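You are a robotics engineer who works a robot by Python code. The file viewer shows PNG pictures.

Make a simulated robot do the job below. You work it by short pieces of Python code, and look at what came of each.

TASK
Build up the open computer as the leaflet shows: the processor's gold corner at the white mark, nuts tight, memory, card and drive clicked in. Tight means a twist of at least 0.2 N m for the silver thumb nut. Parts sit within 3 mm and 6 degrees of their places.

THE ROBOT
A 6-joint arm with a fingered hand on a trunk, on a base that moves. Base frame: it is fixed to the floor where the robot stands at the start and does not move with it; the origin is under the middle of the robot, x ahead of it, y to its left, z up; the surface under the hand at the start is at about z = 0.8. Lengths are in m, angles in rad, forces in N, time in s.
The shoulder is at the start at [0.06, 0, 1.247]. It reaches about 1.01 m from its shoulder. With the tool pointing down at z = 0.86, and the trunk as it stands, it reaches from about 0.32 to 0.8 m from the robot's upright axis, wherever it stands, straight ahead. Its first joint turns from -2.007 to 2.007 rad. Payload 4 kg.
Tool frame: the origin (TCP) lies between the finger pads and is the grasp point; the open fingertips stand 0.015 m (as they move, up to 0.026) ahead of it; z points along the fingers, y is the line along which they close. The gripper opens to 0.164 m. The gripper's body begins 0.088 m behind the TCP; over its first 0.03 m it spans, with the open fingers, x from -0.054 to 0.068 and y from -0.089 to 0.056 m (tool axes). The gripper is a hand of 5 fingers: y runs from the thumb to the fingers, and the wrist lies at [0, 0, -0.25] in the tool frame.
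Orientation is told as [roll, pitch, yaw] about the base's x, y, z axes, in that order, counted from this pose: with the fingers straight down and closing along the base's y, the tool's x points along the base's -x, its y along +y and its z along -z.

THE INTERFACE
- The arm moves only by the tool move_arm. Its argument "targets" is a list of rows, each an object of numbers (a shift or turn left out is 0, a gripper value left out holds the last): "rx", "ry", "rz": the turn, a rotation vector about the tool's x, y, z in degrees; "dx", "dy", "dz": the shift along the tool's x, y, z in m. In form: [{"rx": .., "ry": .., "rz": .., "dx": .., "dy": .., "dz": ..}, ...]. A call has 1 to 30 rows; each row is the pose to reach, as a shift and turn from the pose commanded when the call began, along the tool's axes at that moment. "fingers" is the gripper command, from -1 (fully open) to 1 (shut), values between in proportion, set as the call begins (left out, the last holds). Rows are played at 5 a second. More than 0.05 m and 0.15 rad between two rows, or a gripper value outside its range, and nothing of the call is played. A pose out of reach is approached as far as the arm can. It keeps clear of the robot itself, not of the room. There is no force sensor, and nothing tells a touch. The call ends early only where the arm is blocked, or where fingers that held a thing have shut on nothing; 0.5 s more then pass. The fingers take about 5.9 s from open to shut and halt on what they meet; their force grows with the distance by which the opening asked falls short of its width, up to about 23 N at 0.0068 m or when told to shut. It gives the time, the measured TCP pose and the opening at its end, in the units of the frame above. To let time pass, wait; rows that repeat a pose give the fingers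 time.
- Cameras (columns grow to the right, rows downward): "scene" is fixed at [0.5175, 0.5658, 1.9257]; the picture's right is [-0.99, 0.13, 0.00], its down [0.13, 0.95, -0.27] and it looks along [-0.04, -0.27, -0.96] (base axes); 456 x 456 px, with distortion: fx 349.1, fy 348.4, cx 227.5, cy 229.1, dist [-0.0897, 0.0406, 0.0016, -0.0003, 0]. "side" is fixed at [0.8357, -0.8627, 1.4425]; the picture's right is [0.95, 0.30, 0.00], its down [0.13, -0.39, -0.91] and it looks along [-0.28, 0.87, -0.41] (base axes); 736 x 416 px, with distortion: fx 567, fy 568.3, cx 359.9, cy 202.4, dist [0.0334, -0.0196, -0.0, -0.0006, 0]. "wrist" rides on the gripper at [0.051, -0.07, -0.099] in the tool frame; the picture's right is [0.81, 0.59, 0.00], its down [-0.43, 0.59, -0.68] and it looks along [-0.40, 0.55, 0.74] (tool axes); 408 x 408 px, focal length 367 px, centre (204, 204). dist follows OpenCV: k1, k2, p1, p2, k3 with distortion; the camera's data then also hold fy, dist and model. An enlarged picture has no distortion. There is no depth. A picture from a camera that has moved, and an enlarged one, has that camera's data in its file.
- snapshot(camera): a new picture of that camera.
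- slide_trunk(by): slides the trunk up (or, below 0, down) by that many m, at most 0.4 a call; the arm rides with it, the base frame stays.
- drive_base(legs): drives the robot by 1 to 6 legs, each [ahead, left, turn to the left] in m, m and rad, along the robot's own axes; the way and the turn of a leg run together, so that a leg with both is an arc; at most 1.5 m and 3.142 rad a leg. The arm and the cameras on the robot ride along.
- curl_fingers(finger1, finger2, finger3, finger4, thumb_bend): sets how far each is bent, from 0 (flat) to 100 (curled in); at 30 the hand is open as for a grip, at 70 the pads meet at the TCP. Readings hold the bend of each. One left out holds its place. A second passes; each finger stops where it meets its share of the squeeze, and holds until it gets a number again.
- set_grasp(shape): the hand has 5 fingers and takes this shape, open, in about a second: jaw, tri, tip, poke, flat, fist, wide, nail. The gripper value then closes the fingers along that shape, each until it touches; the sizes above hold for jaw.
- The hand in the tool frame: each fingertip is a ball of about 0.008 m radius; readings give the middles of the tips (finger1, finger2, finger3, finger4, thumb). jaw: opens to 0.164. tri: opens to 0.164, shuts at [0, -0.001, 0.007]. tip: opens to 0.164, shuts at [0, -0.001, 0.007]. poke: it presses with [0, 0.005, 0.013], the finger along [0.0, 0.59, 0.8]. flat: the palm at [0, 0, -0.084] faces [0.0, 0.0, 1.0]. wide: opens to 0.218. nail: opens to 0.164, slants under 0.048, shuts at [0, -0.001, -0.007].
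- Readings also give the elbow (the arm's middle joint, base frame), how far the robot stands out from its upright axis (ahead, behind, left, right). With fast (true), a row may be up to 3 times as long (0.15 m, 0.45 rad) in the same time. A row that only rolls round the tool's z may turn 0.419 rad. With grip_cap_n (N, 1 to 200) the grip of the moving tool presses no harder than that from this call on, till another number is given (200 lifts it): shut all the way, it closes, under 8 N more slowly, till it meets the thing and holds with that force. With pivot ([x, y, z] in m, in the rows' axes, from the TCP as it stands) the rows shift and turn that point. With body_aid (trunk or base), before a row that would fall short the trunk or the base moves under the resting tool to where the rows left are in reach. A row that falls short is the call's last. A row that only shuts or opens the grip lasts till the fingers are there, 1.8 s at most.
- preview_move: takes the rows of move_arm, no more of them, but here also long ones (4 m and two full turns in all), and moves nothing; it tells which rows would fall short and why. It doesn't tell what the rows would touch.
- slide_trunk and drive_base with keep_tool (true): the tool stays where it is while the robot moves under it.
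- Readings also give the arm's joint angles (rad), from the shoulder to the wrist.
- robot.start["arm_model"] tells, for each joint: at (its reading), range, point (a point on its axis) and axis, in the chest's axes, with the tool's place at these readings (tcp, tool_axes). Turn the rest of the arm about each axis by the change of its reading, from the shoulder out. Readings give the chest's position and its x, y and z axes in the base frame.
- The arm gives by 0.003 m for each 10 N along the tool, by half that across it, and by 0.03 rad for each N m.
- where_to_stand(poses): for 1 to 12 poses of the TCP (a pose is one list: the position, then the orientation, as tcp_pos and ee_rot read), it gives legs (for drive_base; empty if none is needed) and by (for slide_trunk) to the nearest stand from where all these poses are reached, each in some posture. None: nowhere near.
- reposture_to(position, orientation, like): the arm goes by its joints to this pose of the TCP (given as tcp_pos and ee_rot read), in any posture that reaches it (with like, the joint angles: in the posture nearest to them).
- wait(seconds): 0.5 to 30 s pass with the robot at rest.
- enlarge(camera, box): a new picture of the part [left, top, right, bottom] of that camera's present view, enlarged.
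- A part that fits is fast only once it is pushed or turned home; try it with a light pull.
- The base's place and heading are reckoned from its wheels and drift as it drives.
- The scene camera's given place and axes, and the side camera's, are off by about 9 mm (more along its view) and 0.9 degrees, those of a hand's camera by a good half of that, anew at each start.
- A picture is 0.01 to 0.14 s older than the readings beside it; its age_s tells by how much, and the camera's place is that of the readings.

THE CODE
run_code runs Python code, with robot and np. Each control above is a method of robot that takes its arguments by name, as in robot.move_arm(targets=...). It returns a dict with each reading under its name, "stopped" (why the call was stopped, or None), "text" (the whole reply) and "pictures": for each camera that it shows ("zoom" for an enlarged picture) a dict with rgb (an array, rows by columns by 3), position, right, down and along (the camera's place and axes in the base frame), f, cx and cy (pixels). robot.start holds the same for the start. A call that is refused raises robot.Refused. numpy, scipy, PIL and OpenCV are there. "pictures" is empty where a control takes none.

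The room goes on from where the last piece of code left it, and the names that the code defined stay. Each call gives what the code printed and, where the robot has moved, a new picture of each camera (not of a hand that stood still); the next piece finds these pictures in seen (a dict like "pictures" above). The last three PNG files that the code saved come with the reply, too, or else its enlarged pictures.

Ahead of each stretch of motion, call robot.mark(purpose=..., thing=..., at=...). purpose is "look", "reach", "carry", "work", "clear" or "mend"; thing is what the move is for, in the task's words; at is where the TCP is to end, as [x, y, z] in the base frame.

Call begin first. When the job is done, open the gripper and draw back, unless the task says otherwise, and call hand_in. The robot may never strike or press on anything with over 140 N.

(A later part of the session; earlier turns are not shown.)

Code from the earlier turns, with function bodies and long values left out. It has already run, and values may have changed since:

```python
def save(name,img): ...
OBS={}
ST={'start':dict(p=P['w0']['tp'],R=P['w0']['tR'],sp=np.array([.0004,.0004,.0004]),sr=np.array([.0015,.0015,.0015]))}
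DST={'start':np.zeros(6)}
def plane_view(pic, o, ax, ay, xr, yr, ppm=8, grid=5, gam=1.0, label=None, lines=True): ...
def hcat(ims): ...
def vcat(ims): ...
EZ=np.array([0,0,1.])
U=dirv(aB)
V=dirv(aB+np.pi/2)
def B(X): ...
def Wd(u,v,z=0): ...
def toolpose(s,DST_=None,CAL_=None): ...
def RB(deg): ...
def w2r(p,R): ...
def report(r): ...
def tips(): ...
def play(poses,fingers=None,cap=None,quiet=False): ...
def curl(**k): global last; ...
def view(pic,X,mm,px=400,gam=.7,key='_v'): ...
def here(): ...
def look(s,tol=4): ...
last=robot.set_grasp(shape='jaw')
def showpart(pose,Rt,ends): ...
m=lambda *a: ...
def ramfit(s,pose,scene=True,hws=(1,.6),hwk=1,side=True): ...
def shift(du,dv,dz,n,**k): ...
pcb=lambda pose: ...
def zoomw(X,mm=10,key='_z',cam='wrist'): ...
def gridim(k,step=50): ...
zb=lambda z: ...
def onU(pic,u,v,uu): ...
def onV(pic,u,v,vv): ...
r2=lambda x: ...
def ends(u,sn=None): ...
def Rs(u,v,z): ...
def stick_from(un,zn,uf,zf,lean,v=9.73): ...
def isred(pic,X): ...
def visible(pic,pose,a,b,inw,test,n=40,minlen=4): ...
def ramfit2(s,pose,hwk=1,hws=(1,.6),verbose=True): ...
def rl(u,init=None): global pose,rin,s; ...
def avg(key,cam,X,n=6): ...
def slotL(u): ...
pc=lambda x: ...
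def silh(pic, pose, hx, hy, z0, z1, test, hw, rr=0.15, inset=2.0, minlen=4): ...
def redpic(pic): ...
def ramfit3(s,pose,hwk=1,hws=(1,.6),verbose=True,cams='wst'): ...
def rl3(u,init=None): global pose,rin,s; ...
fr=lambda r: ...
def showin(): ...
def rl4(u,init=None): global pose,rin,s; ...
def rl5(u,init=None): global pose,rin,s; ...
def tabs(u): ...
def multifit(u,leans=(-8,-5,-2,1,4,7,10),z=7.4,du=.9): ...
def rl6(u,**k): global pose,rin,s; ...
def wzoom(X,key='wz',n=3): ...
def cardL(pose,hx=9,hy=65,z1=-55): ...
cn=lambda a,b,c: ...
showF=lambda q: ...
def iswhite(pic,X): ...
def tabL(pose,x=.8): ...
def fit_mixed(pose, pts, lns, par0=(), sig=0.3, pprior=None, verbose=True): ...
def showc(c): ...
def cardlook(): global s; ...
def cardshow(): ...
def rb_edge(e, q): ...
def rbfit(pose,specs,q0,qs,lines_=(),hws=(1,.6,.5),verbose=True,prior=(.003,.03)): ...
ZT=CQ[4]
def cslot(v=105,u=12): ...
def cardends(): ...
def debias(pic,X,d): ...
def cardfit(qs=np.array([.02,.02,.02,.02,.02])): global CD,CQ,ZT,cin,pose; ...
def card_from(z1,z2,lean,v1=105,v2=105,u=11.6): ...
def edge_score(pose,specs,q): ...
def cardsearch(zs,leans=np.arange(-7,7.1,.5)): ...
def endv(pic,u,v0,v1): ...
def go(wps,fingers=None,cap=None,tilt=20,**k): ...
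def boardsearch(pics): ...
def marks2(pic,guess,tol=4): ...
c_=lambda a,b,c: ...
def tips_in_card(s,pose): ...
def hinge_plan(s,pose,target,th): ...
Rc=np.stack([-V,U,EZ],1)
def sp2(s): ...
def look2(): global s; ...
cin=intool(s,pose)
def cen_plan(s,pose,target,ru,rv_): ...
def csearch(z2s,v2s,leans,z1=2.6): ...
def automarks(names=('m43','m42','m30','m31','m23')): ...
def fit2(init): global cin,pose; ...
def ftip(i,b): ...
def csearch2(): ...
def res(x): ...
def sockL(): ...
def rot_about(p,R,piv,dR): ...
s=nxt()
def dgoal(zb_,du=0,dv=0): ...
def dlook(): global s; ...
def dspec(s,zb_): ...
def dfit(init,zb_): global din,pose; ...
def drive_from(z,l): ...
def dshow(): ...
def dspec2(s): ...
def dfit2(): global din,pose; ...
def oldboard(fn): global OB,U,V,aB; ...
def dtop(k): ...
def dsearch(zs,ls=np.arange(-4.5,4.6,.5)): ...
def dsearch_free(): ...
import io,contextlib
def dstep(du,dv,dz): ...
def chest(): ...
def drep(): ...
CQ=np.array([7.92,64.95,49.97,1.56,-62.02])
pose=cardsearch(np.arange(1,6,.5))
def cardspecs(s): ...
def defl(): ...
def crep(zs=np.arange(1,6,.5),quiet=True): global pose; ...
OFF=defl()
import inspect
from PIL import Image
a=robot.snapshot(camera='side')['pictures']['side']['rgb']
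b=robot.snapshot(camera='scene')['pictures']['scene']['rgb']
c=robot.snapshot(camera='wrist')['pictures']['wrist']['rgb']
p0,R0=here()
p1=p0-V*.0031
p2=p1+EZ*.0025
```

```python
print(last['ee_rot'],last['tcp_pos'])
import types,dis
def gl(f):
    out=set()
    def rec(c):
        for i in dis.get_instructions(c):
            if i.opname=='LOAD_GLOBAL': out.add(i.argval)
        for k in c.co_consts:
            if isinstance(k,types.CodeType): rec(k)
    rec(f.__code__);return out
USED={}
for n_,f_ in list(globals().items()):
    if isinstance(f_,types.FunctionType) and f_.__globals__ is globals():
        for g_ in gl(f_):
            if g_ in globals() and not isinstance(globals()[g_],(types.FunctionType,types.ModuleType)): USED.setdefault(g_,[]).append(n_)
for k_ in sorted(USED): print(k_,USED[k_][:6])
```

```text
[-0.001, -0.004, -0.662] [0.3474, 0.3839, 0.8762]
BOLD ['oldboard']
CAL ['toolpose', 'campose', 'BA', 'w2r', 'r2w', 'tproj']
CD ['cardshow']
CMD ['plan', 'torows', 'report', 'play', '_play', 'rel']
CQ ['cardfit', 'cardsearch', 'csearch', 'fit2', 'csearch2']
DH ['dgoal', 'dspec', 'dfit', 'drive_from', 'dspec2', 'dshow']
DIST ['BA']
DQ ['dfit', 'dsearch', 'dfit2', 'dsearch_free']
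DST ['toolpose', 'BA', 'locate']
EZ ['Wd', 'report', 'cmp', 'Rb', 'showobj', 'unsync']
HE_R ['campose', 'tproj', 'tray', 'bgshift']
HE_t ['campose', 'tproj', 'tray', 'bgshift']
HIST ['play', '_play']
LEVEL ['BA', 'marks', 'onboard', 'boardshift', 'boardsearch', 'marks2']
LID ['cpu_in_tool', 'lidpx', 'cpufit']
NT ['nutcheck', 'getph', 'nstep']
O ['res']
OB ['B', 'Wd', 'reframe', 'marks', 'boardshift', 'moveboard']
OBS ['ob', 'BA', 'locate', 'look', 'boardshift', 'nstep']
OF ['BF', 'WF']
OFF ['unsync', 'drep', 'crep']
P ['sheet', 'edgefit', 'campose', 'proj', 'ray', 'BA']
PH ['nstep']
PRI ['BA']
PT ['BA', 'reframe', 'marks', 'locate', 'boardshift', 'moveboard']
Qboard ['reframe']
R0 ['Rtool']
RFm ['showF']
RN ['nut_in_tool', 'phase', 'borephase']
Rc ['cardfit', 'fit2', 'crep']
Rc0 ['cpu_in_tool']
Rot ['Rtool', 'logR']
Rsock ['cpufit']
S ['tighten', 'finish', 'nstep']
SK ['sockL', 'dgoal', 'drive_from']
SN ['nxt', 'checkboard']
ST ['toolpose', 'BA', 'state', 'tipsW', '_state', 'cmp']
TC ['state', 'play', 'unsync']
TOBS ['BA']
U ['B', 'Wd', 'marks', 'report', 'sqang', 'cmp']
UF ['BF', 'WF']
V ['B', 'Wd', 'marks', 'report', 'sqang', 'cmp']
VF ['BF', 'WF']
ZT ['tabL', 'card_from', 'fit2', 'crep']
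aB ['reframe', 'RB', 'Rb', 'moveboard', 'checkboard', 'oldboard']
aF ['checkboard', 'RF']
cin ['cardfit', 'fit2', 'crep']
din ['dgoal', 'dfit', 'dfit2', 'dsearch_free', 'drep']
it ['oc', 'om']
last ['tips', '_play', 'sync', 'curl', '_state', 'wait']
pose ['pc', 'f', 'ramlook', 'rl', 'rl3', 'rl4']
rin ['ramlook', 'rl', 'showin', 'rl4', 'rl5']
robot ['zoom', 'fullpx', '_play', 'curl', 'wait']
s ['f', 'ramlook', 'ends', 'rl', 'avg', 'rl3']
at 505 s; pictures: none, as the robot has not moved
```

```python
R0=np.diag([-1.,1,-1])
for n_ in OBS:
    for k_ in ('w211','s211','t211'): OBS[n_].pop(k_,None)
ST.pop('211',None);DST.pop('211',None)
import copy
def freeze():
    global FROZ
    FROZ={k_:copy.deepcopy(globals()[k_]) for k_ in ['R0','EZ','U','V','UF','VF','OB','OF','HE_R','HE_t','aB','aF','Rc','SK']}
def guard():
    for k_,v_ in FROZ.items(): assert np.allclose(globals()[k_],v_),'constant %s changed'%k_
freeze()
_go=go
def go(*a,**k):
    guard();return _go(*a,**k)
crep(np.arange(1,7,.5));report(last)
```

```text
212 hand [11.16 98.39 61.41] defl [ 0.42 -0.38 -1.22] F -4.0 [0.9 1.8] [52.0, 60.0, 60.0, 52.0, 70.0]
top B [ 11.82 102.2   64.21] rot U,V,Z deg [2.82 0.22 0.21] ends [[-31.41, 105.09, 2.42], [54.58, 105.42, 2.1]]
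in hand [-0.68  3.8  -2.8 ] [-2.94  0.3   0.  ]
t 505.0 stop None | B [13.4 97.7 61.5] psi 90.27 | meas-cmd [ 2.2 -0.6  0.1] [ 1.1 -2.5  1. ] | w 0.028 bend [52.0, 60.0, 60.0, 52.0, 70.0] q6 -0.229 trunk 0.215
at 505 s; pictures: c.png
```

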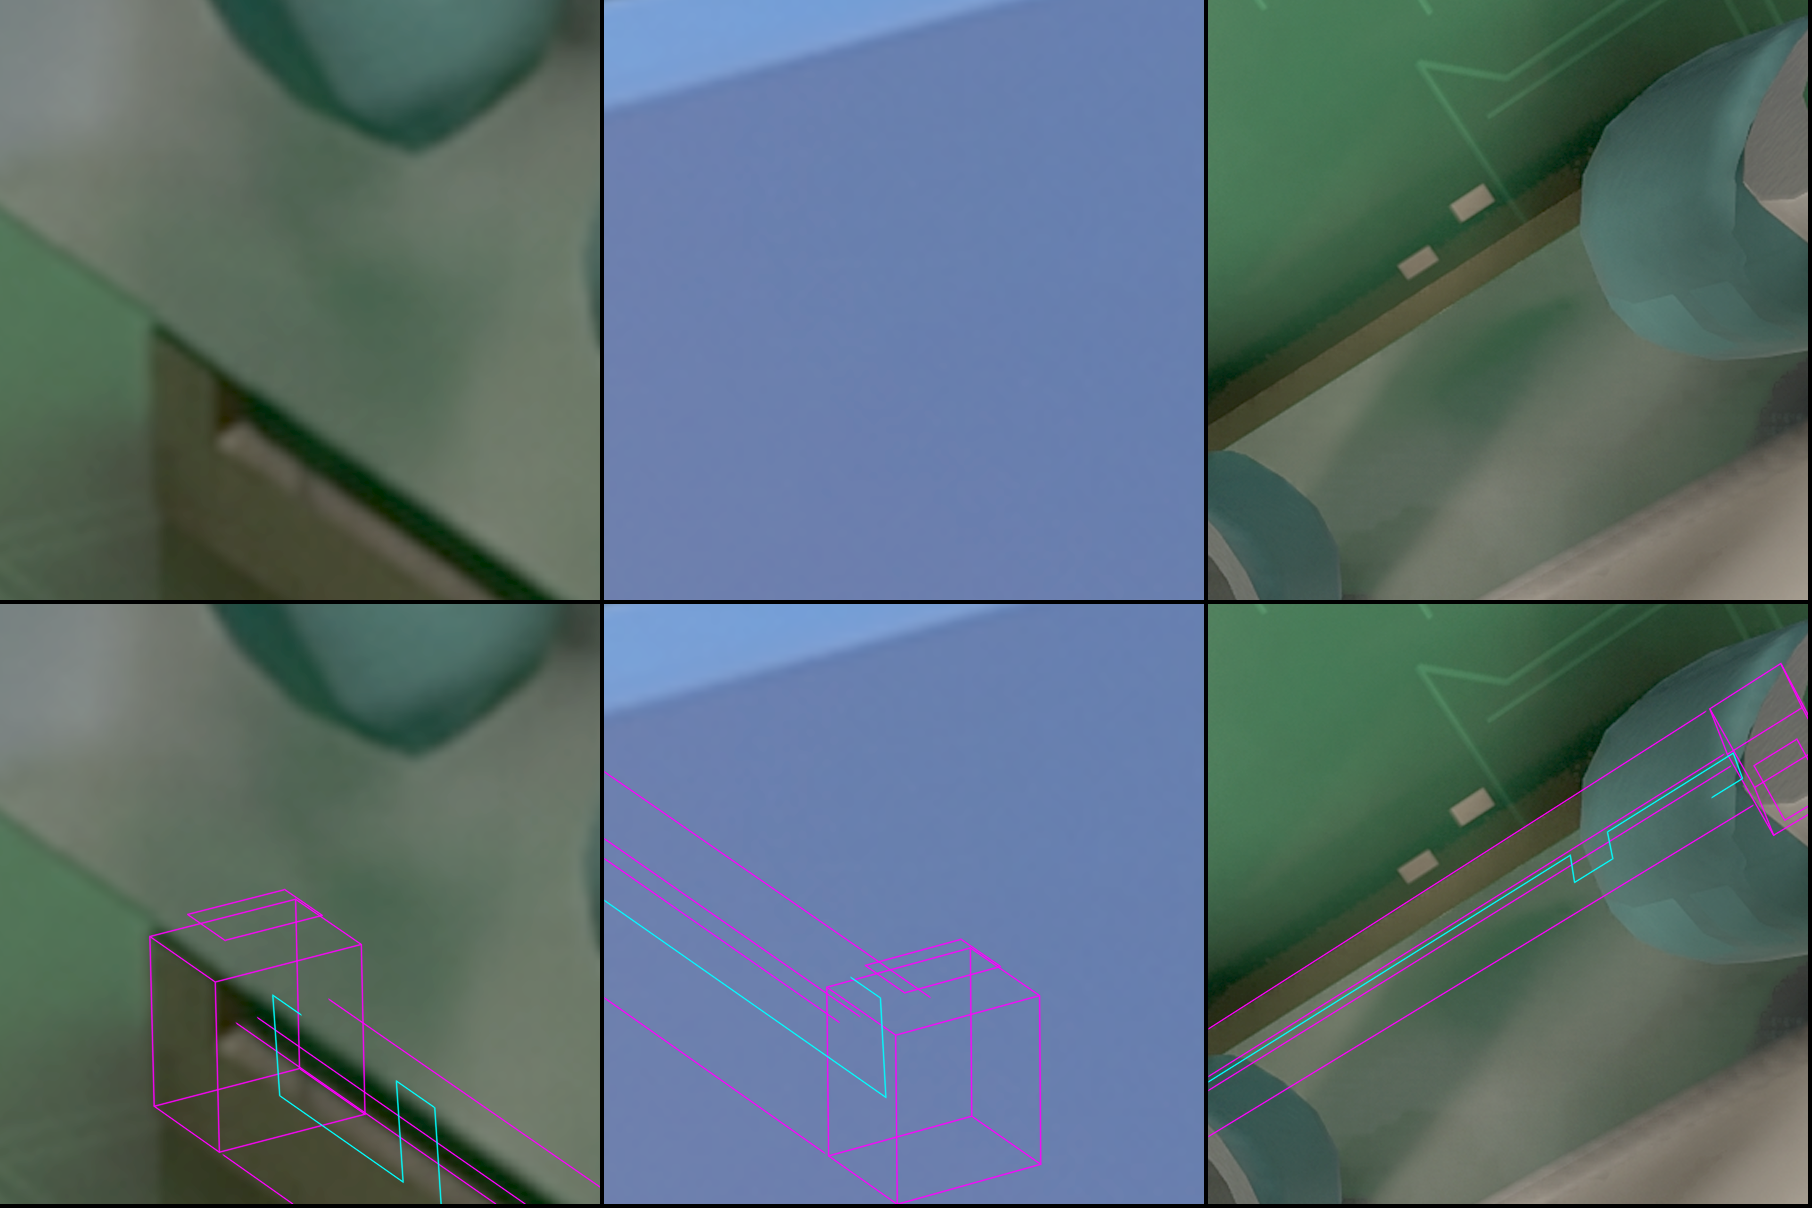

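```python
pa,Ra=here()
pb=pa+V*.0016+EZ*.002
robot.mark(purpose='work',thing='card',at=w2r(pb,Ra)[0].tolist())
go([(pb,Ra,.0015)],sm=2)
crep(np.arange(1,7,.5))
```

```text
t 505.8 stop None | B [12.8 98.7 63.4] psi 90.27 | meas-cmd [ 1.6 -1.3 -0. ] [ 0.  -0.5  1. ] | w 0.028 bend [52.0, 60.0, 60.0, 52.0, 70.0] q6 -0.23 trunk 0.215
213 hand [11.69 98.61 62.45] defl [ 0.96 -1.76 -2.17] F -7.2 [0.8 2. ] [52.0, 60.0, 60.0, 52.0, 70.0]
top B [ 11.75 102.5   64.26] rot U,V,Z deg [ 2.46 -0.1  -0.04] ends [[-31.14, 105.19, 2.22], [54.86, 105.13, 2.37]]
in hand [-0.08  3.89 -1.82] [-2.66 -0.06  0.29]
at 506 s; pictures: scene, wrist, side, c.png
```

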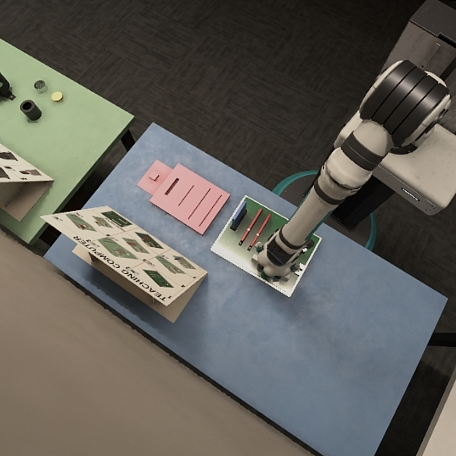

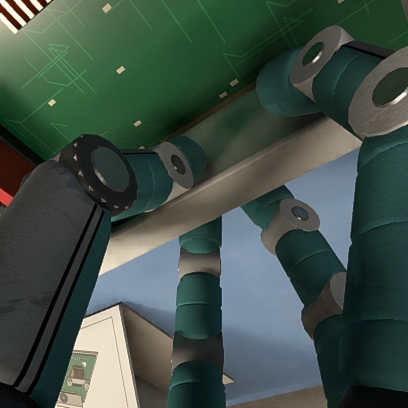

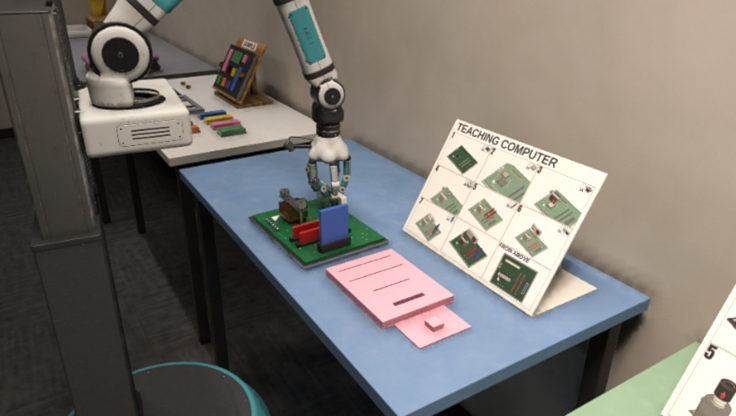

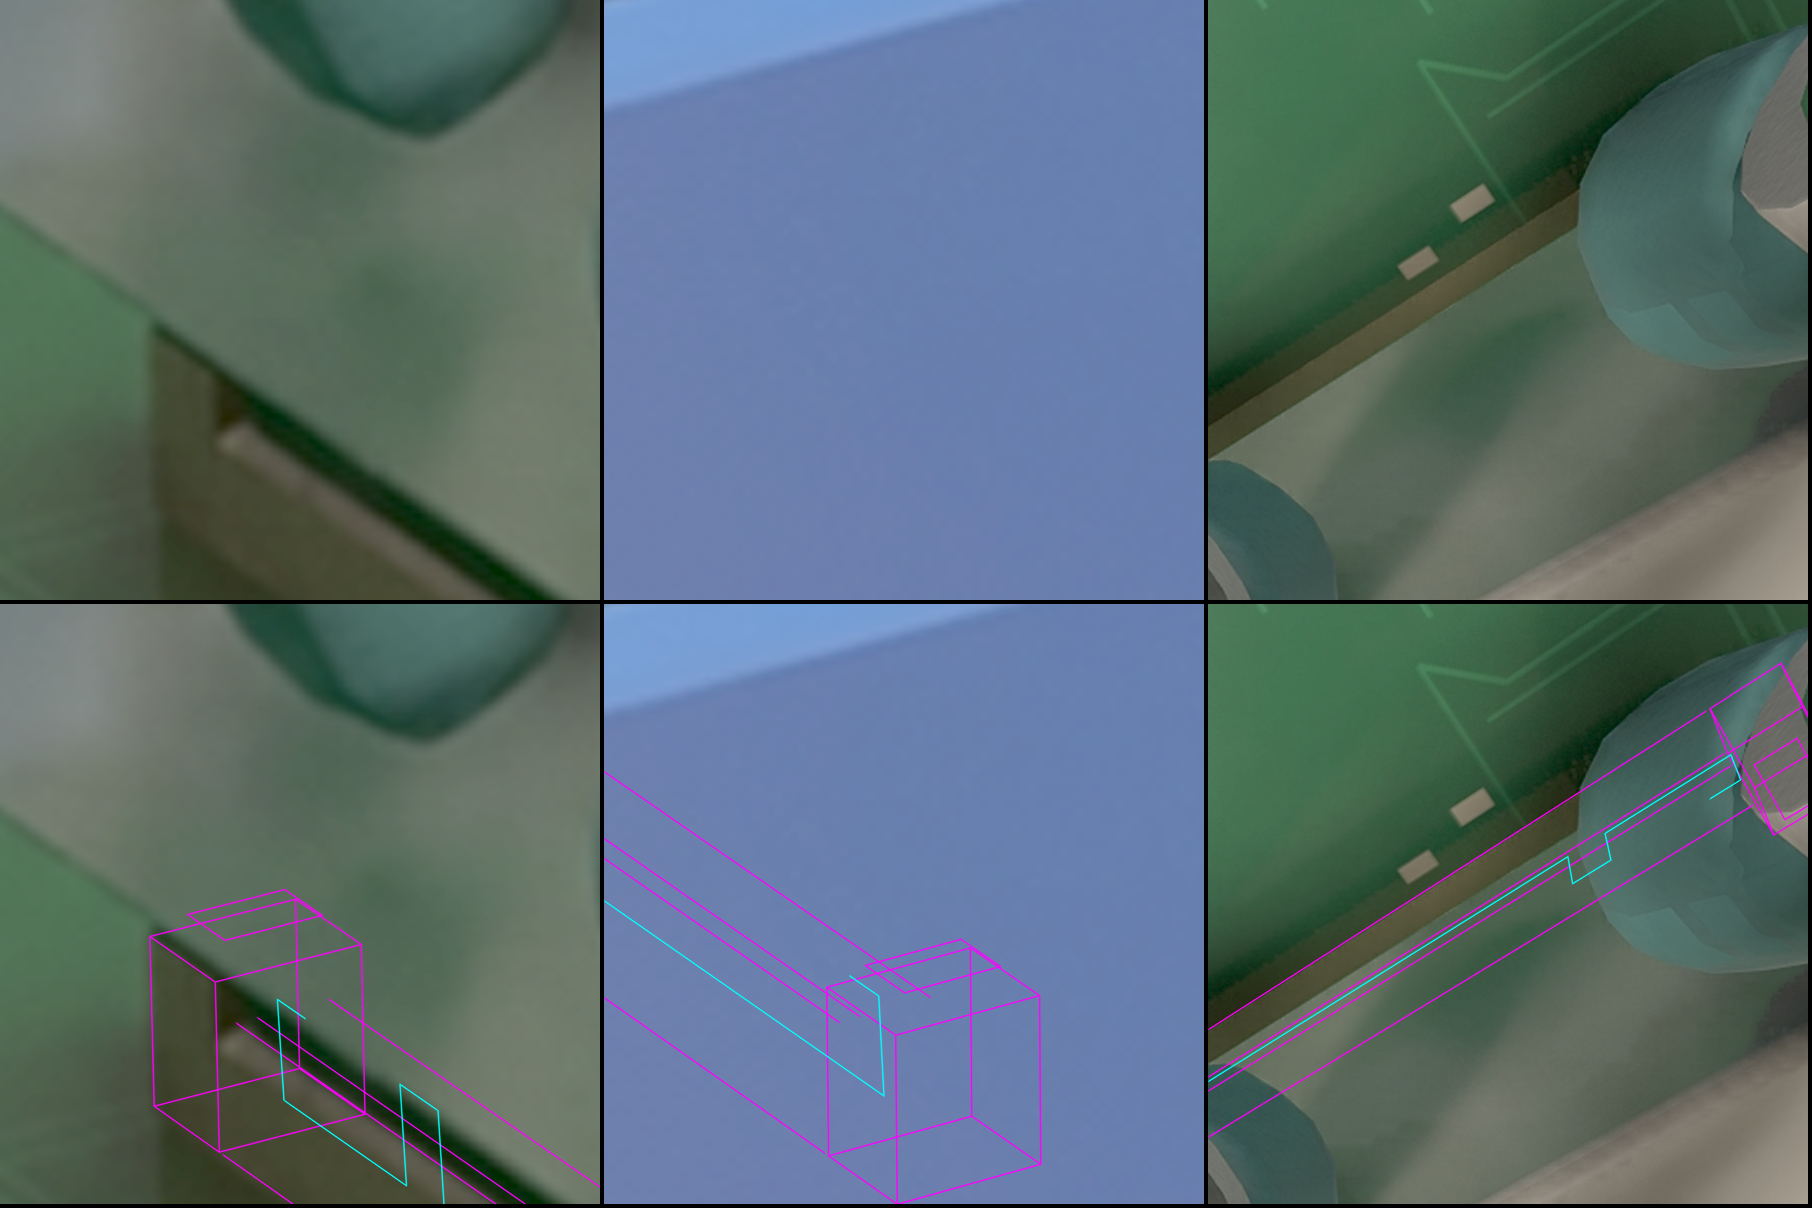

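```python
tips()
pa,Ra=here()
pb=pa+V*.0021
robot.mark(purpose='work',thing='card',at=w2r(pb,Ra)[0].tolist())
go([(pb,Ra,.0015)],sm=2)
crep(np.arange(1,7,.5));tips()
```

```text
tips [[43.2, -13.4, 7.7], [13.0, 19.2, 12.0], [-12.9, 19.3, 12.8], [-42.3, -14.4, 7.6], [-0.1, -9.3, 6.8]]
t 506.9 stop None | B [ 11.5 101.   62.1] psi 90.27 | meas-cmd [-0.1  0.3 -0.3] [ 1.5 -3.1  0.4] | w 0.028 bend [52.0, 60.0, 60.0, 52.0, 70.0] q6 -0.229 trunk 0.215
214 hand [ 11.57 100.45  63.17] defl [ 0.83 -2.02 -1.46] F -4.8 [0.7 1.9] [52.0, 60.0, 60.0, 52.0, 70.0]
top B [ 11.75 105.03  64.06] rot U,V,Z deg [0.16 0.21 0.25] ends [[-31.48, 105.01, 2.2], [54.52, 105.39, 1.88]]
in hand [-0.2   4.58 -0.9 ] [-0.29  0.4  -0.06]
tips [[43.2, -13.4, 7.7], [13.0, 19.2, 12.0], [-11.7, 19.2, 13.6], [-42.3, -14.4, 7.6], [-0.1, -9.3, 6.8]]
at 507 s; pictures: scene, wrist, side, c.png
```

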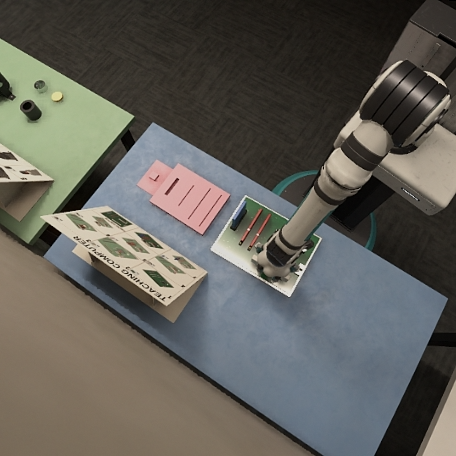

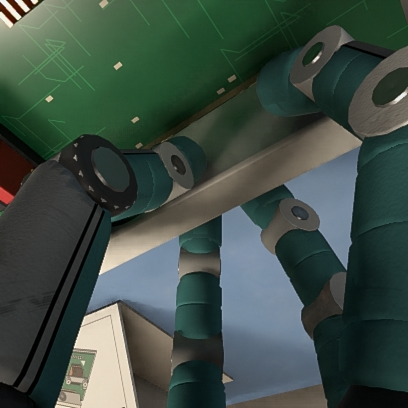

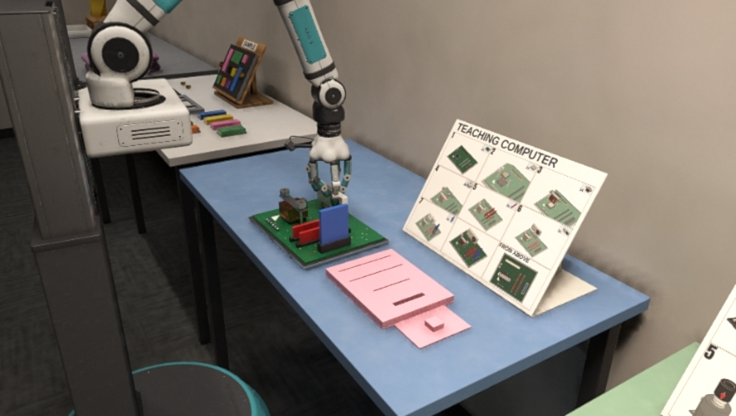

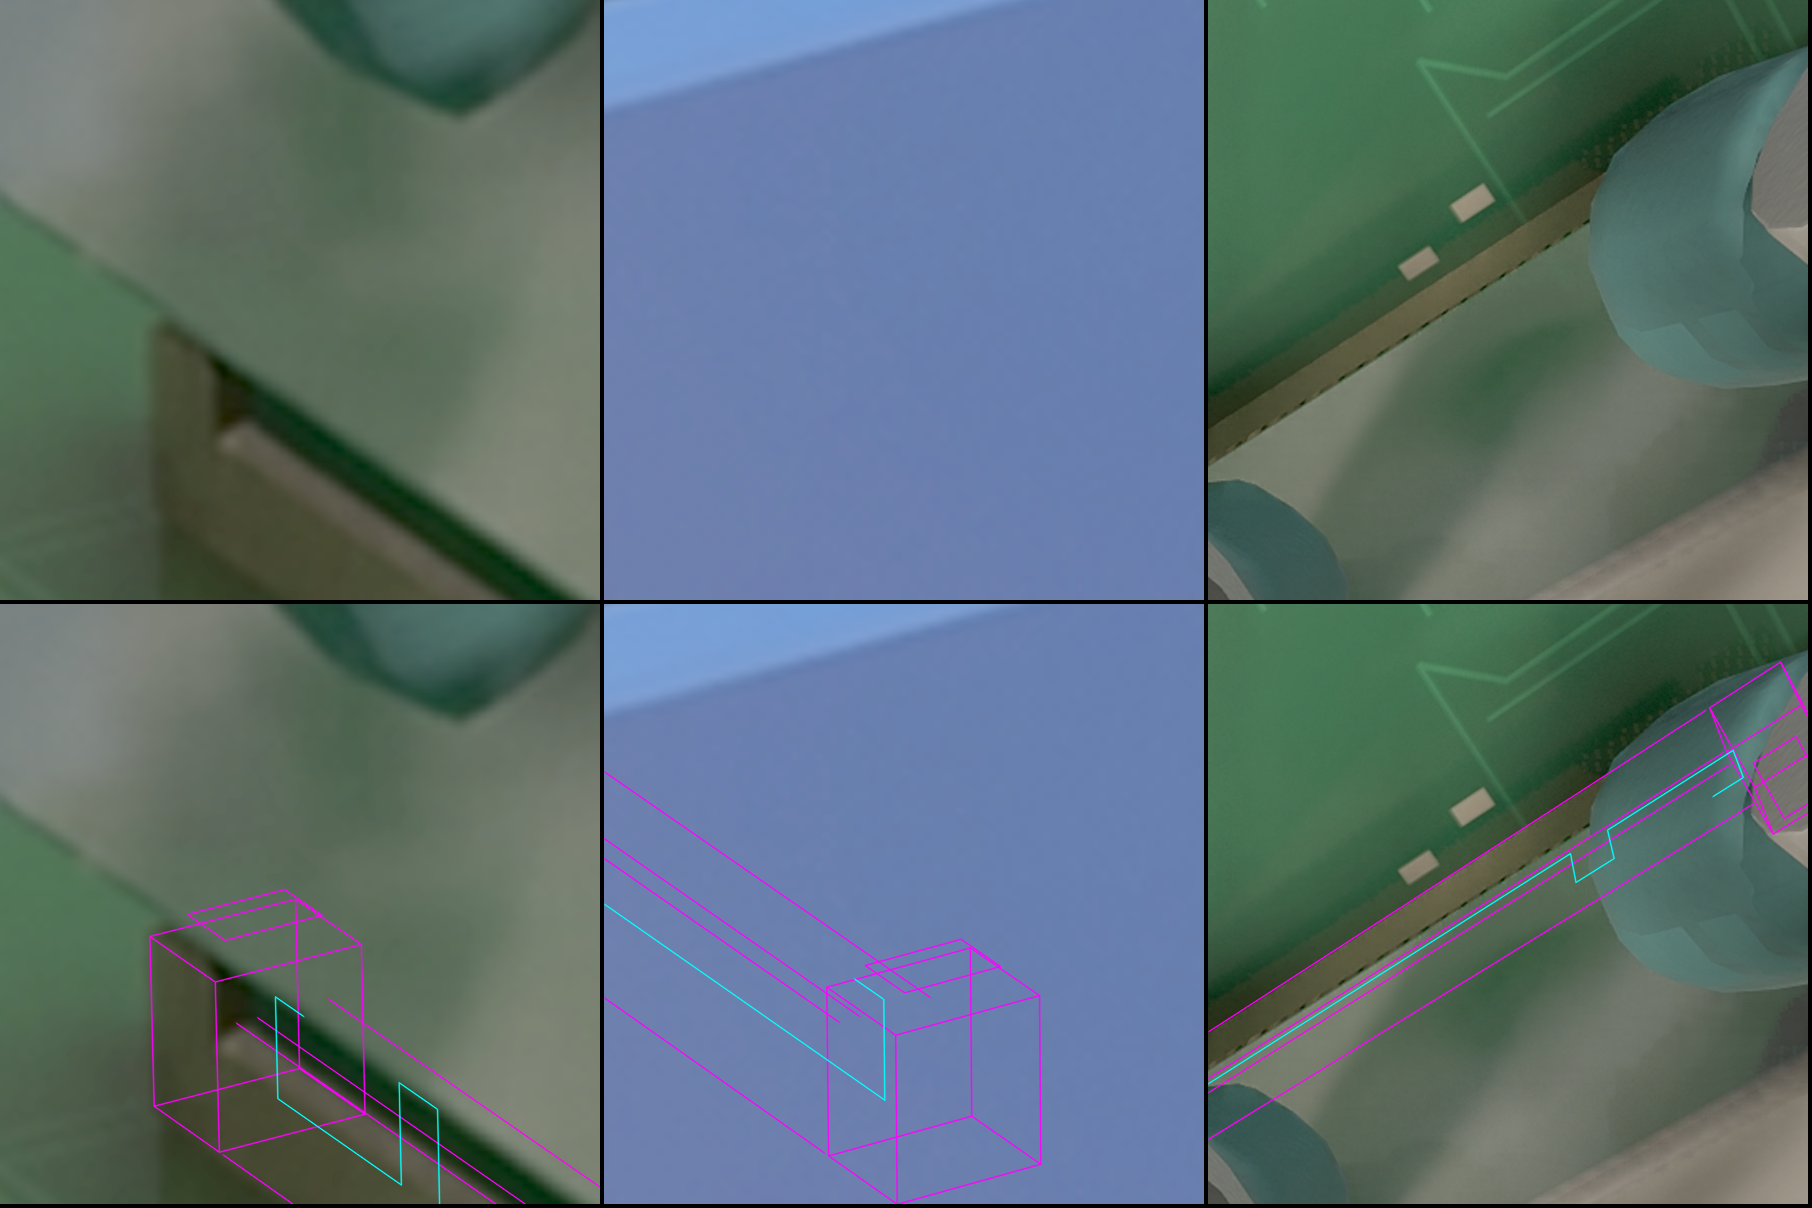

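```python
print(ST['214'].keys())
for k_ in sorted([k for k in ST if k.isdigit()],key=int):
    if int(k_)>=140:
        e=ST[k_];t_=np.array(e['tips'])*1000 if 'tips' in e else None
        hp=B(toolpose(k_)[0]) if int(k_)>163 else oldboard(lambda:B(toolpose(k_)[0]))
        d_=np.stack([U,V,EZ])@(w2r(*toolpose(k_))[0]-e['tc'][0])*1000
        print(k_,np.round(hp,1),'off',np.round(d_,1),'f2',np.round(t_[1],1),'f3',np.round(t_[2],1),'th',np.round(t_[4],1))
print(CQ)
```

```text
dict_keys(['p', 'R', 'sp', 'sr', 'tips', 'r', 'cmd', 'tc'])
140 [136.4   8.7  41.2] off [ 0.4 -1.6 -0.4] f2 [ 6.  10.   6.3] f3 [-7.1  9.5  9.5] th [ 0.7 -9.7  7. ]
141 [136.2   8.2  37.8] off [ 0.3 -2.1  3.9] f2 [ 6.  10.   6.3] f3 [-7.1  9.5  9.5] th [ 0.7 -9.7  7. ]
142 [136.1   9.9  36.4] off [-0.1 -2.9  3.3] f2 [6.8 8.9 8.8] f3 [-6.1  9.4  8.2] th [ 0.7 -9.7  7. ]
143 [135.3  27.6  63.5] off [ 0.5 -1.8  0.5] f2 [ 5.8  6.8 10.3] f3 [-6.1  4.3  9.6] th [-0.2 -6.   6.8]
144 [134.3  30.1  55.6] off [ 0.7 -2.2  5.6] f2 [ 5.2  7.4 11. ] f3 [-6.6  4.2 10.4] th [ 0.7 -6.3  4.6]
145 [136.7  30.3  54.7] off [ 0.9 -2.   9.2] f2 [ 5.2  7.4 11. ] f3 [-6.1  4.2  8.5] th [ 0.7 -6.3  4.6]
146 [134.6   9.8  58.7] off [ 0.9 -2.3  0.7] f2 [11.5 14.3  6.9] f3 [-10.4  15.3   6.7] th [  0.2 -13.7   6.4]
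147 [135.1  11.1  37.1] off [ 1.5 -1.   0.8] f2 [7.1 9.  9.2] f3 [-7.5  8.9  8.6] th [  1.  -10.2   6.8]
148 [134.3  10.5  38.9] off [ 1.8 -1.6 -1.3] f2 [5.6 7.4 8.1] f3 [-6.4  8.3  7.5] th [  0.3 -10.7   6.5]
149 [377.5  32.7  84. ] off [ 1.  -2.   0.7] f2 [16.4 23.2  5.6] f3 [-15.9  23.3   6.2] th [ -0.2 -20.9   6.4]
150 [370.5  34.9  56.9] off [-0.   0.4  1.1] f2 [ 9.2 13.6  8.8] f3 [-8.8 13.1  9.3] th [ -0.3 -17.2   6.5]
151 [359.   33.1  72.3] off [ 0.5 -1.5  0.6] f2 [ 9.3 12.4  7.8] f3 [-9.1 12.9  8.5] th [ -0.1 -15.1   6.9]
152 [ 14.7 108.4  77.3] off [ 1.  -0.2 -0.1] f2 [ 9.3 12.4  7.8] f3 [-9.1 12.9  8.5] th [ -0.1 -15.1   6.9]
153 [ 14.6 106.8  74.4] off [ 1.3 -0.5 -0.3] f2 [ 9.3 12.4  7.8] f3 [-9.1 12.9  8.5] th [ -0.1 -15.1   6.9]
154 [ 14.3 107.3  71.8] off [ 1.1 -0.1  1.1] f2 [ 9.3 12.4  7.8] f3 [-9.1 12.9  8.5] th [ -0.1 -15.1   6.9]
155 [ 13.9 107.5  65.7] off [0.7 0.3 2.5] f2 [ 8.6 12.2  6.9] f3 [-8.9 11.7  8. ] th [  0.  -16.7   7.3]
156 [ 14.3 108.6  66.5] off [1.1 1.4 3.3] f2 [ 7.2 13.1 10.3] f3 [-8.  13.5 10.4] th [ -0.1 -15.    8.2]
157 [ 14.5 105.4  63.9] off [2.5 2.  6.1] f2 [ 9.1 15.1 11.7] f3 [-8.  15.7 12.2] th [  0.8 -11.8   8.1]
158 [ 12.1 103.6  60.3] off [3.2 2.5 7. ] f2 [ 7.7 17.2 13. ] f3 [-8.6 18.7 11.8] th [ 0.  -7.   8.3]
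159 [ 12.1 103.6  60.3] off [3.2 2.5 7.1] f2 [ 7.7 17.2 13. ] f3 [-8.6 18.7 11.8] th [ 0.  -7.   8.3]
160 [ 12.4 103.   59. ] off [3.  3.8 8.6] f2 [ 9.1 19.4 13.5] f3 [-8.6 18.7 11.8] th [ 0.5 -6.8  6.9]
161 [ 12.7 100.7  60.5] off [ 1.5 -0.6 -0.5] f2 [ 9.1 19.4 13.5] f3 [-8.4 19.3 13.1] th [-0.6 -8.1  7.5]
162 [ 12.5 100.5  60.9] off [ 1.6 -0.2 -1.3] f2 [ 9.1 19.4 13.5] f3 [-8.4 19.3 13.1] th [-0.6 -8.1  7.5]
163 [11.6 99.8 60.3] off [ 0.6 -0.4  1.3] f2 [22.3 30.6 11.9] f3 [-20.2  29.7  10.5] th [  0.4 -24.    6. ]
164 [17.8 97.9 75.8] off [2.4 8.6 1.7] f2 [ 6.2  5.8 -1.2] f3 [ 2.5 14.7  8. ] th [ 0.5 -4.8  2.2]
165 [ 15.5 106.2  79. ] off [-0.4 -0.2  4.4] f2 [ 4.2  2.4 -3. ] f3 [-0.8 12.4  7.6] th [-0.4 -7.2  2.4]
166 [ 19.1 109.4  77.3] off [-1.5 -0.6  6.3] f2 [ 2.8  1.5 -2. ] f3 [-0.3 11.6  7. ] th [-0.2 -7.2  1.4]
167 [ 20.  109.4  77.4] off [0.9 0.4 2.6] f2 [ 2.8  1.5 -2. ] f3 [-0.3 11.6  7. ] th [-0.2 -7.2  1.4]
168 [ 23.5 112.4  76.6] off [1.4 0.  4.6] f2 [ 3.1  0.7 -3.3] f3 [-1.1  9.4  6.8] th [ 0.3 -7.7  3.4]
169 [ 24.2 113.5  74.4] off [2.2 1.1 2.5] f2 [ 9.5 16.8  8.4] f3 [-19.   23.8   9.2] th [-0.1  0.9 -2.2]
170 [ 24.9 113.6  73.2] off [2.5 2.8 5.8] f2 [10.1 18.3  8.6] f3 [-19.   23.8   9.2] th [-0.1  0.9 -2.2]
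171 [ 26.4 111.4 104.8] off [ 0.4 -0.3 -0.6] f2 [10.5 17.9  8.2] f3 [-32.8  10.1   3.3] th [-0.1  0.9 -2.2]
172 [11.9 99.4 91.2] off [ 0.9 -0.9  1.8] f2 [20.9 29.9  6.8] f3 [-21.1  30.2   6.9] th [  0.1 -25.9   6.5]
173 [ 12.7 102.7  60.7] off [ 1.5 -0.9  2.5] f2 [12.8 19.2 11. ] f3 [-13.2  18.9  11.2] th [ 0.1 -9.7  7.3]
174 [11.9 99.9 54.1] off [2.1 0.8 5.9] f2 [11.2 18.6 12.8] f3 [-10.4  19.2  12.2] th [ 1.2 -7.1  6.8]
175 [ 12.  100.5  55. ] off [ 1.2 -0.4  0.4] f2 [11.8 19.7 12.9] f3 [-10.4  19.2  12.2] th [-0.8 -8.1  7. ]
176 [12.7 99.9 54.3] off [ 1.9 -1.   1.7] f2 [23.5 32.7 11. ] f3 [-23.1  32.   11.2] th [  0.1 -24.4   6.8]
177 [433.7  28.6 107.8] off [ 0.4  1.4 -0.3] f2 [23.3 32.4  7. ] f3 [-22.7  31.9   7.1] th [  0.1 -24.4   6.8]
178 [437.7  24.4  84.6] off [ 0.4 -0.   2.8] f2 [11.7 17.  10.1] f3 [-12.3  17.1  10. ] th [-0.4 -7.3  8.1]
179 [446.4  24.8 117.7] off [0.4 0.6 2. ] f2 [ 7.8 11.9  9.8] f3 [-8.4 11.9 10.2] th [ 0.2 -8.8  7.4]
180 [184.4   8.7 126.6] off [-0.   0.2  1.6] f2 [ 7.8 11.9  9.8] f3 [-8.4 11.9 10.2] th [ 0.2 -8.8  7.4]
181 [186.5   8.5 111.2] off [ 1.5 -0.5  1.3] f2 [ 7.8 11.9  9.8] f3 [-8.4 11.9 10.2] th [ 0.2 -8.8  7.4]
182 [183.8   9.6  98.6] off [ 0.5 -0.3  3.1] f2 [ 7.8 11.9  9.8] f3 [-8.4 11.9 10.2] th [ 0.2 -8.1  7.2]
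183 [183.9  10.3  93. ] off [0.1 0.6 3.6] f2 [ 7.1 12.2 10.2] f3 [-7.  12.4  9.9] th [-0.4 -8.8  5.7]
184 [183.4  11.7 126.9] off [1.  0.1 1.3] f2 [ 4.8  7.  11.9] f3 [-6.7  6.3 11.2] th [-0.6 -5.7  8.4]
185 [184.   11.4 122.6] off [ 1.6  0.1 12.3] f2 [ 2.6  7.4 10.5] f3 [-9.3  6.1  9.9] th [ 0.  -7.7  4.1]
186 [183.5  10.3  99.2] off [-0.5  0.4  2.5] f2 [ 8.  11.6  9.6] f3 [-8.1 11.8 10.1] th [ 0.  -9.7  7.4]
187 [187.2  10.3 101.8] off [1.6 0.8 1.5] f2 [ 8.  11.6  9.6] f3 [-8.1 11.8 10.1] th [ 0.2 -8.6  9.1]
188 [182.9   8.8 103.9] off [ 1.5 -0.4  1.6] f2 [ 6.5 12.2 10.5] f3 [-8.1 11.8 10.1] th [ 0.4 -7.7  7.7]
189 [184.2  10.  123.6] off [0.9 0.2 1.3] f2 [ 8.4 11.8 10. ] f3 [-8.1 11.8 10.1] th [-0.2 -8.1  6.3]
190 [185.6   9.4 120.8] off [ 1.4 -0.4  1.3] f2 [ 7.7 12.9  9.8] f3 [-8.1 11.8 10.1] th [-0.2 -8.1  6.3]
191 [185.7   9.5 102.3] off [ 1.3 -0.7  1.8] f2 [ 7.7 12.9  9.8] f3 [-8.1 11.8 10.1] th [-0.2 -8.1  6.3]
192 [185.1  10.3 100.5] off [ 0.7 -0.3  1.3] f2 [ 7.7 12.9  9.8] f3 [-8.1 11.8 10.1] th [-0.2 -8.1  6.3]
193 [185.4  10.5  99.6] off [ 1.  -0.   1.9] f2 [ 7.7 12.9  9.8] f3 [-7.8 12.2  9.9] th [-0.2 -8.1  6.3]
194 [185.1  11.1  98.5] off [0.7 0.5 2.2] f2 [ 8.  12.9 10.8] f3 [-7.8 12.2  9.9] th [-0.2 -8.1  6.3]
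195 [185.5  10.2  98.4] off [ 1.2 -0.3  3.4] f2 [ 8.  12.9 10.8] f3 [-7.8 12.2  9.9] th [-0.2 -8.1  6.3]
196 [185.6  10.3  97.8] off [ 1.3 -0.2  4.3] f2 [ 8.  12.9 10.8] f3 [-7.8 12.2  9.9] th [ 0.2 -7.1  6.7]
197 [185.8  10.   98. ] off [ 1.4 -0.6  1.6] f2 [ 7.  12.1 10. ] f3 [-7.8 12.2  9.9] th [ 0.2 -7.1  6.7]
198 [185.7  10.1  98.2] off [ 1.4 -0.5  1.2] f2 [ 7.9 13.  11.7] f3 [-7.8 12.2  9.9] th [ 0.2 -7.1  6.7]
199 [185.8  10.2  98.4] off [ 1.5 -0.3  0.9] f2 [ 7.9 13.  11.7] f3 [-7.8 12.2  9.9] th [ 0.2 -7.1  6.7]
200 [185.8  10.3  98.4] off [ 1.5 -0.3  0.4] f2 [ 7.9 13.  11.7] f3 [-7.8 12.2  9.9] th [ 0.2 -7.1  6.7]
201 [185.9  10.3  98.4] off [ 1.5 -0.3 -0. ] f2 [ 7.9 13.  11.7] f3 [-7.6 12.7 10.2] th [ 0.2 -7.1  6.7]
202 [185.8  10.2  98.5] off [ 1.5 -0.3 -0.4] f2 [ 7.9 13.  11.7] f3 [-7.6 12.7 10.2] th [ 0.  -7.8  6.1]
203 [185.   10.8  96.7] off [0.7 0.2 0. ] f2 [19.2 27.5 10.7] f3 [-19.3  26.5  10.2] th [ -0.2 -18.3   5.6]
204 [185.1  10.7  96.7] off [ 0.7  0.1 -0. ] f2 [21.4 30.1  6.8] f3 [-21.8  30.5   6.8] th [ -0.2 -18.3   5.6]
205 [186.5  10.8  96.6] off [ 2.1  0.2 -0.1] f2 [10.3 16.9  8.8] f3 [-11.1  16.5  10.2] th [-0.6 -6.5  7.4]
206 [185.1  10.7  96.6] off [ 0.8  0.1 -0.1] f2 [21.  28.9  7.5] f3 [-21.6  29.    8.3] th [  0.7 -24.2   6.6]
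207 [ 11.3 101.   92.5] off [-0.7  0.   2.5] f2 [22.4 29.6  6.9] f3 [-21.   30.2   5.5] th [  0.7 -24.2   6.6]
208 [ 10.8 101.9  60.1] off [-1.8  1.3  2.6] f2 [22.4 29.6  6.9] f3 [-21.   30.2   5.5] th [  0.7 -24.2   6.6]
209 [ 11.2 102.5  60.2] off [-1.4  1.9  2.6] f2 [14.5 19.2 10. ] f3 [-14.   18.8  10.2] th [-0.1 -9.3  6.8]
210 [ 11.2 102.5  60.2] off [-1.4  1.9  2.6] f2 [14.5 19.2 10. ] f3 [-14.   18.8  10.2] th [-0.1 -9.3  6.8]
212 [11.2 98.4 61.4] off [-1.4  1.   1.4] f2 [13.  19.2 12. ] f3 [-12.9  19.3  12.8] th [-0.1 -9.3  6.8]
213 [11.7 98.6 62.5] off [-0.8 -0.4  0.4] f2 [13.  19.2 12. ] f3 [-12.9  19.3  12.8] th [-0.1 -9.3  6.8]
214 [ 11.6 100.4  63.2] off [-1.  -0.7  1.1] f2 [13.  19.2 12. ] f3 [-11.7  19.2  13.6] th [-0.1 -9.3  6.8]
[  7.915   64.9149  49.9706   1.5636 -62.02  ]
at 507 s; pictures: none, as the robot has not moved
```

```python
pa,Ra=here()
pb=pa+EZ*.0025
robot.mark(purpose='work',thing='card',at=w2r(pb,Ra)[0].tolist())
go([(pb,Ra,.0015)],sm=2)
crep(np.arange(1,8,.5));tips()
```

```text
t 507.8 stop None | B [ 12.2 101.4  65.4] psi 90.27 | meas-cmd [ 0.6  0.9 -0.3] [ 0.2 -0.7  1.3] | w 0.028 bend [52.0, 60.0, 60.0, 52.0, 70.0] q6 -0.229 trunk 0.215
215 hand [ 11.73 101.46  65.03] defl [ 0.98 -1.01 -2.1 ] F -6.9 [0.9 1.9] [52.0, 60.0, 60.0, 52.0, 70.0]
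top B [ 11.75 106.3   64.02] rot U,V,Z deg [-1.08  0.18  0.22] ends [[-31.45, 104.96, 2.15], [54.55, 105.3, 1.88]]
in hand [-0.03  4.84  0.99] [ 0.96  0.36 -0.02]
tips [[43.2, -13.4, 7.7], [13.0, 19.2, 12.0], [-11.7, 19.2, 13.6], [-42.3, -14.4, 7.6], [-0.1, -9.3, 6.8]]
at 508 s; pictures: scene, wrist, side, c.png
```

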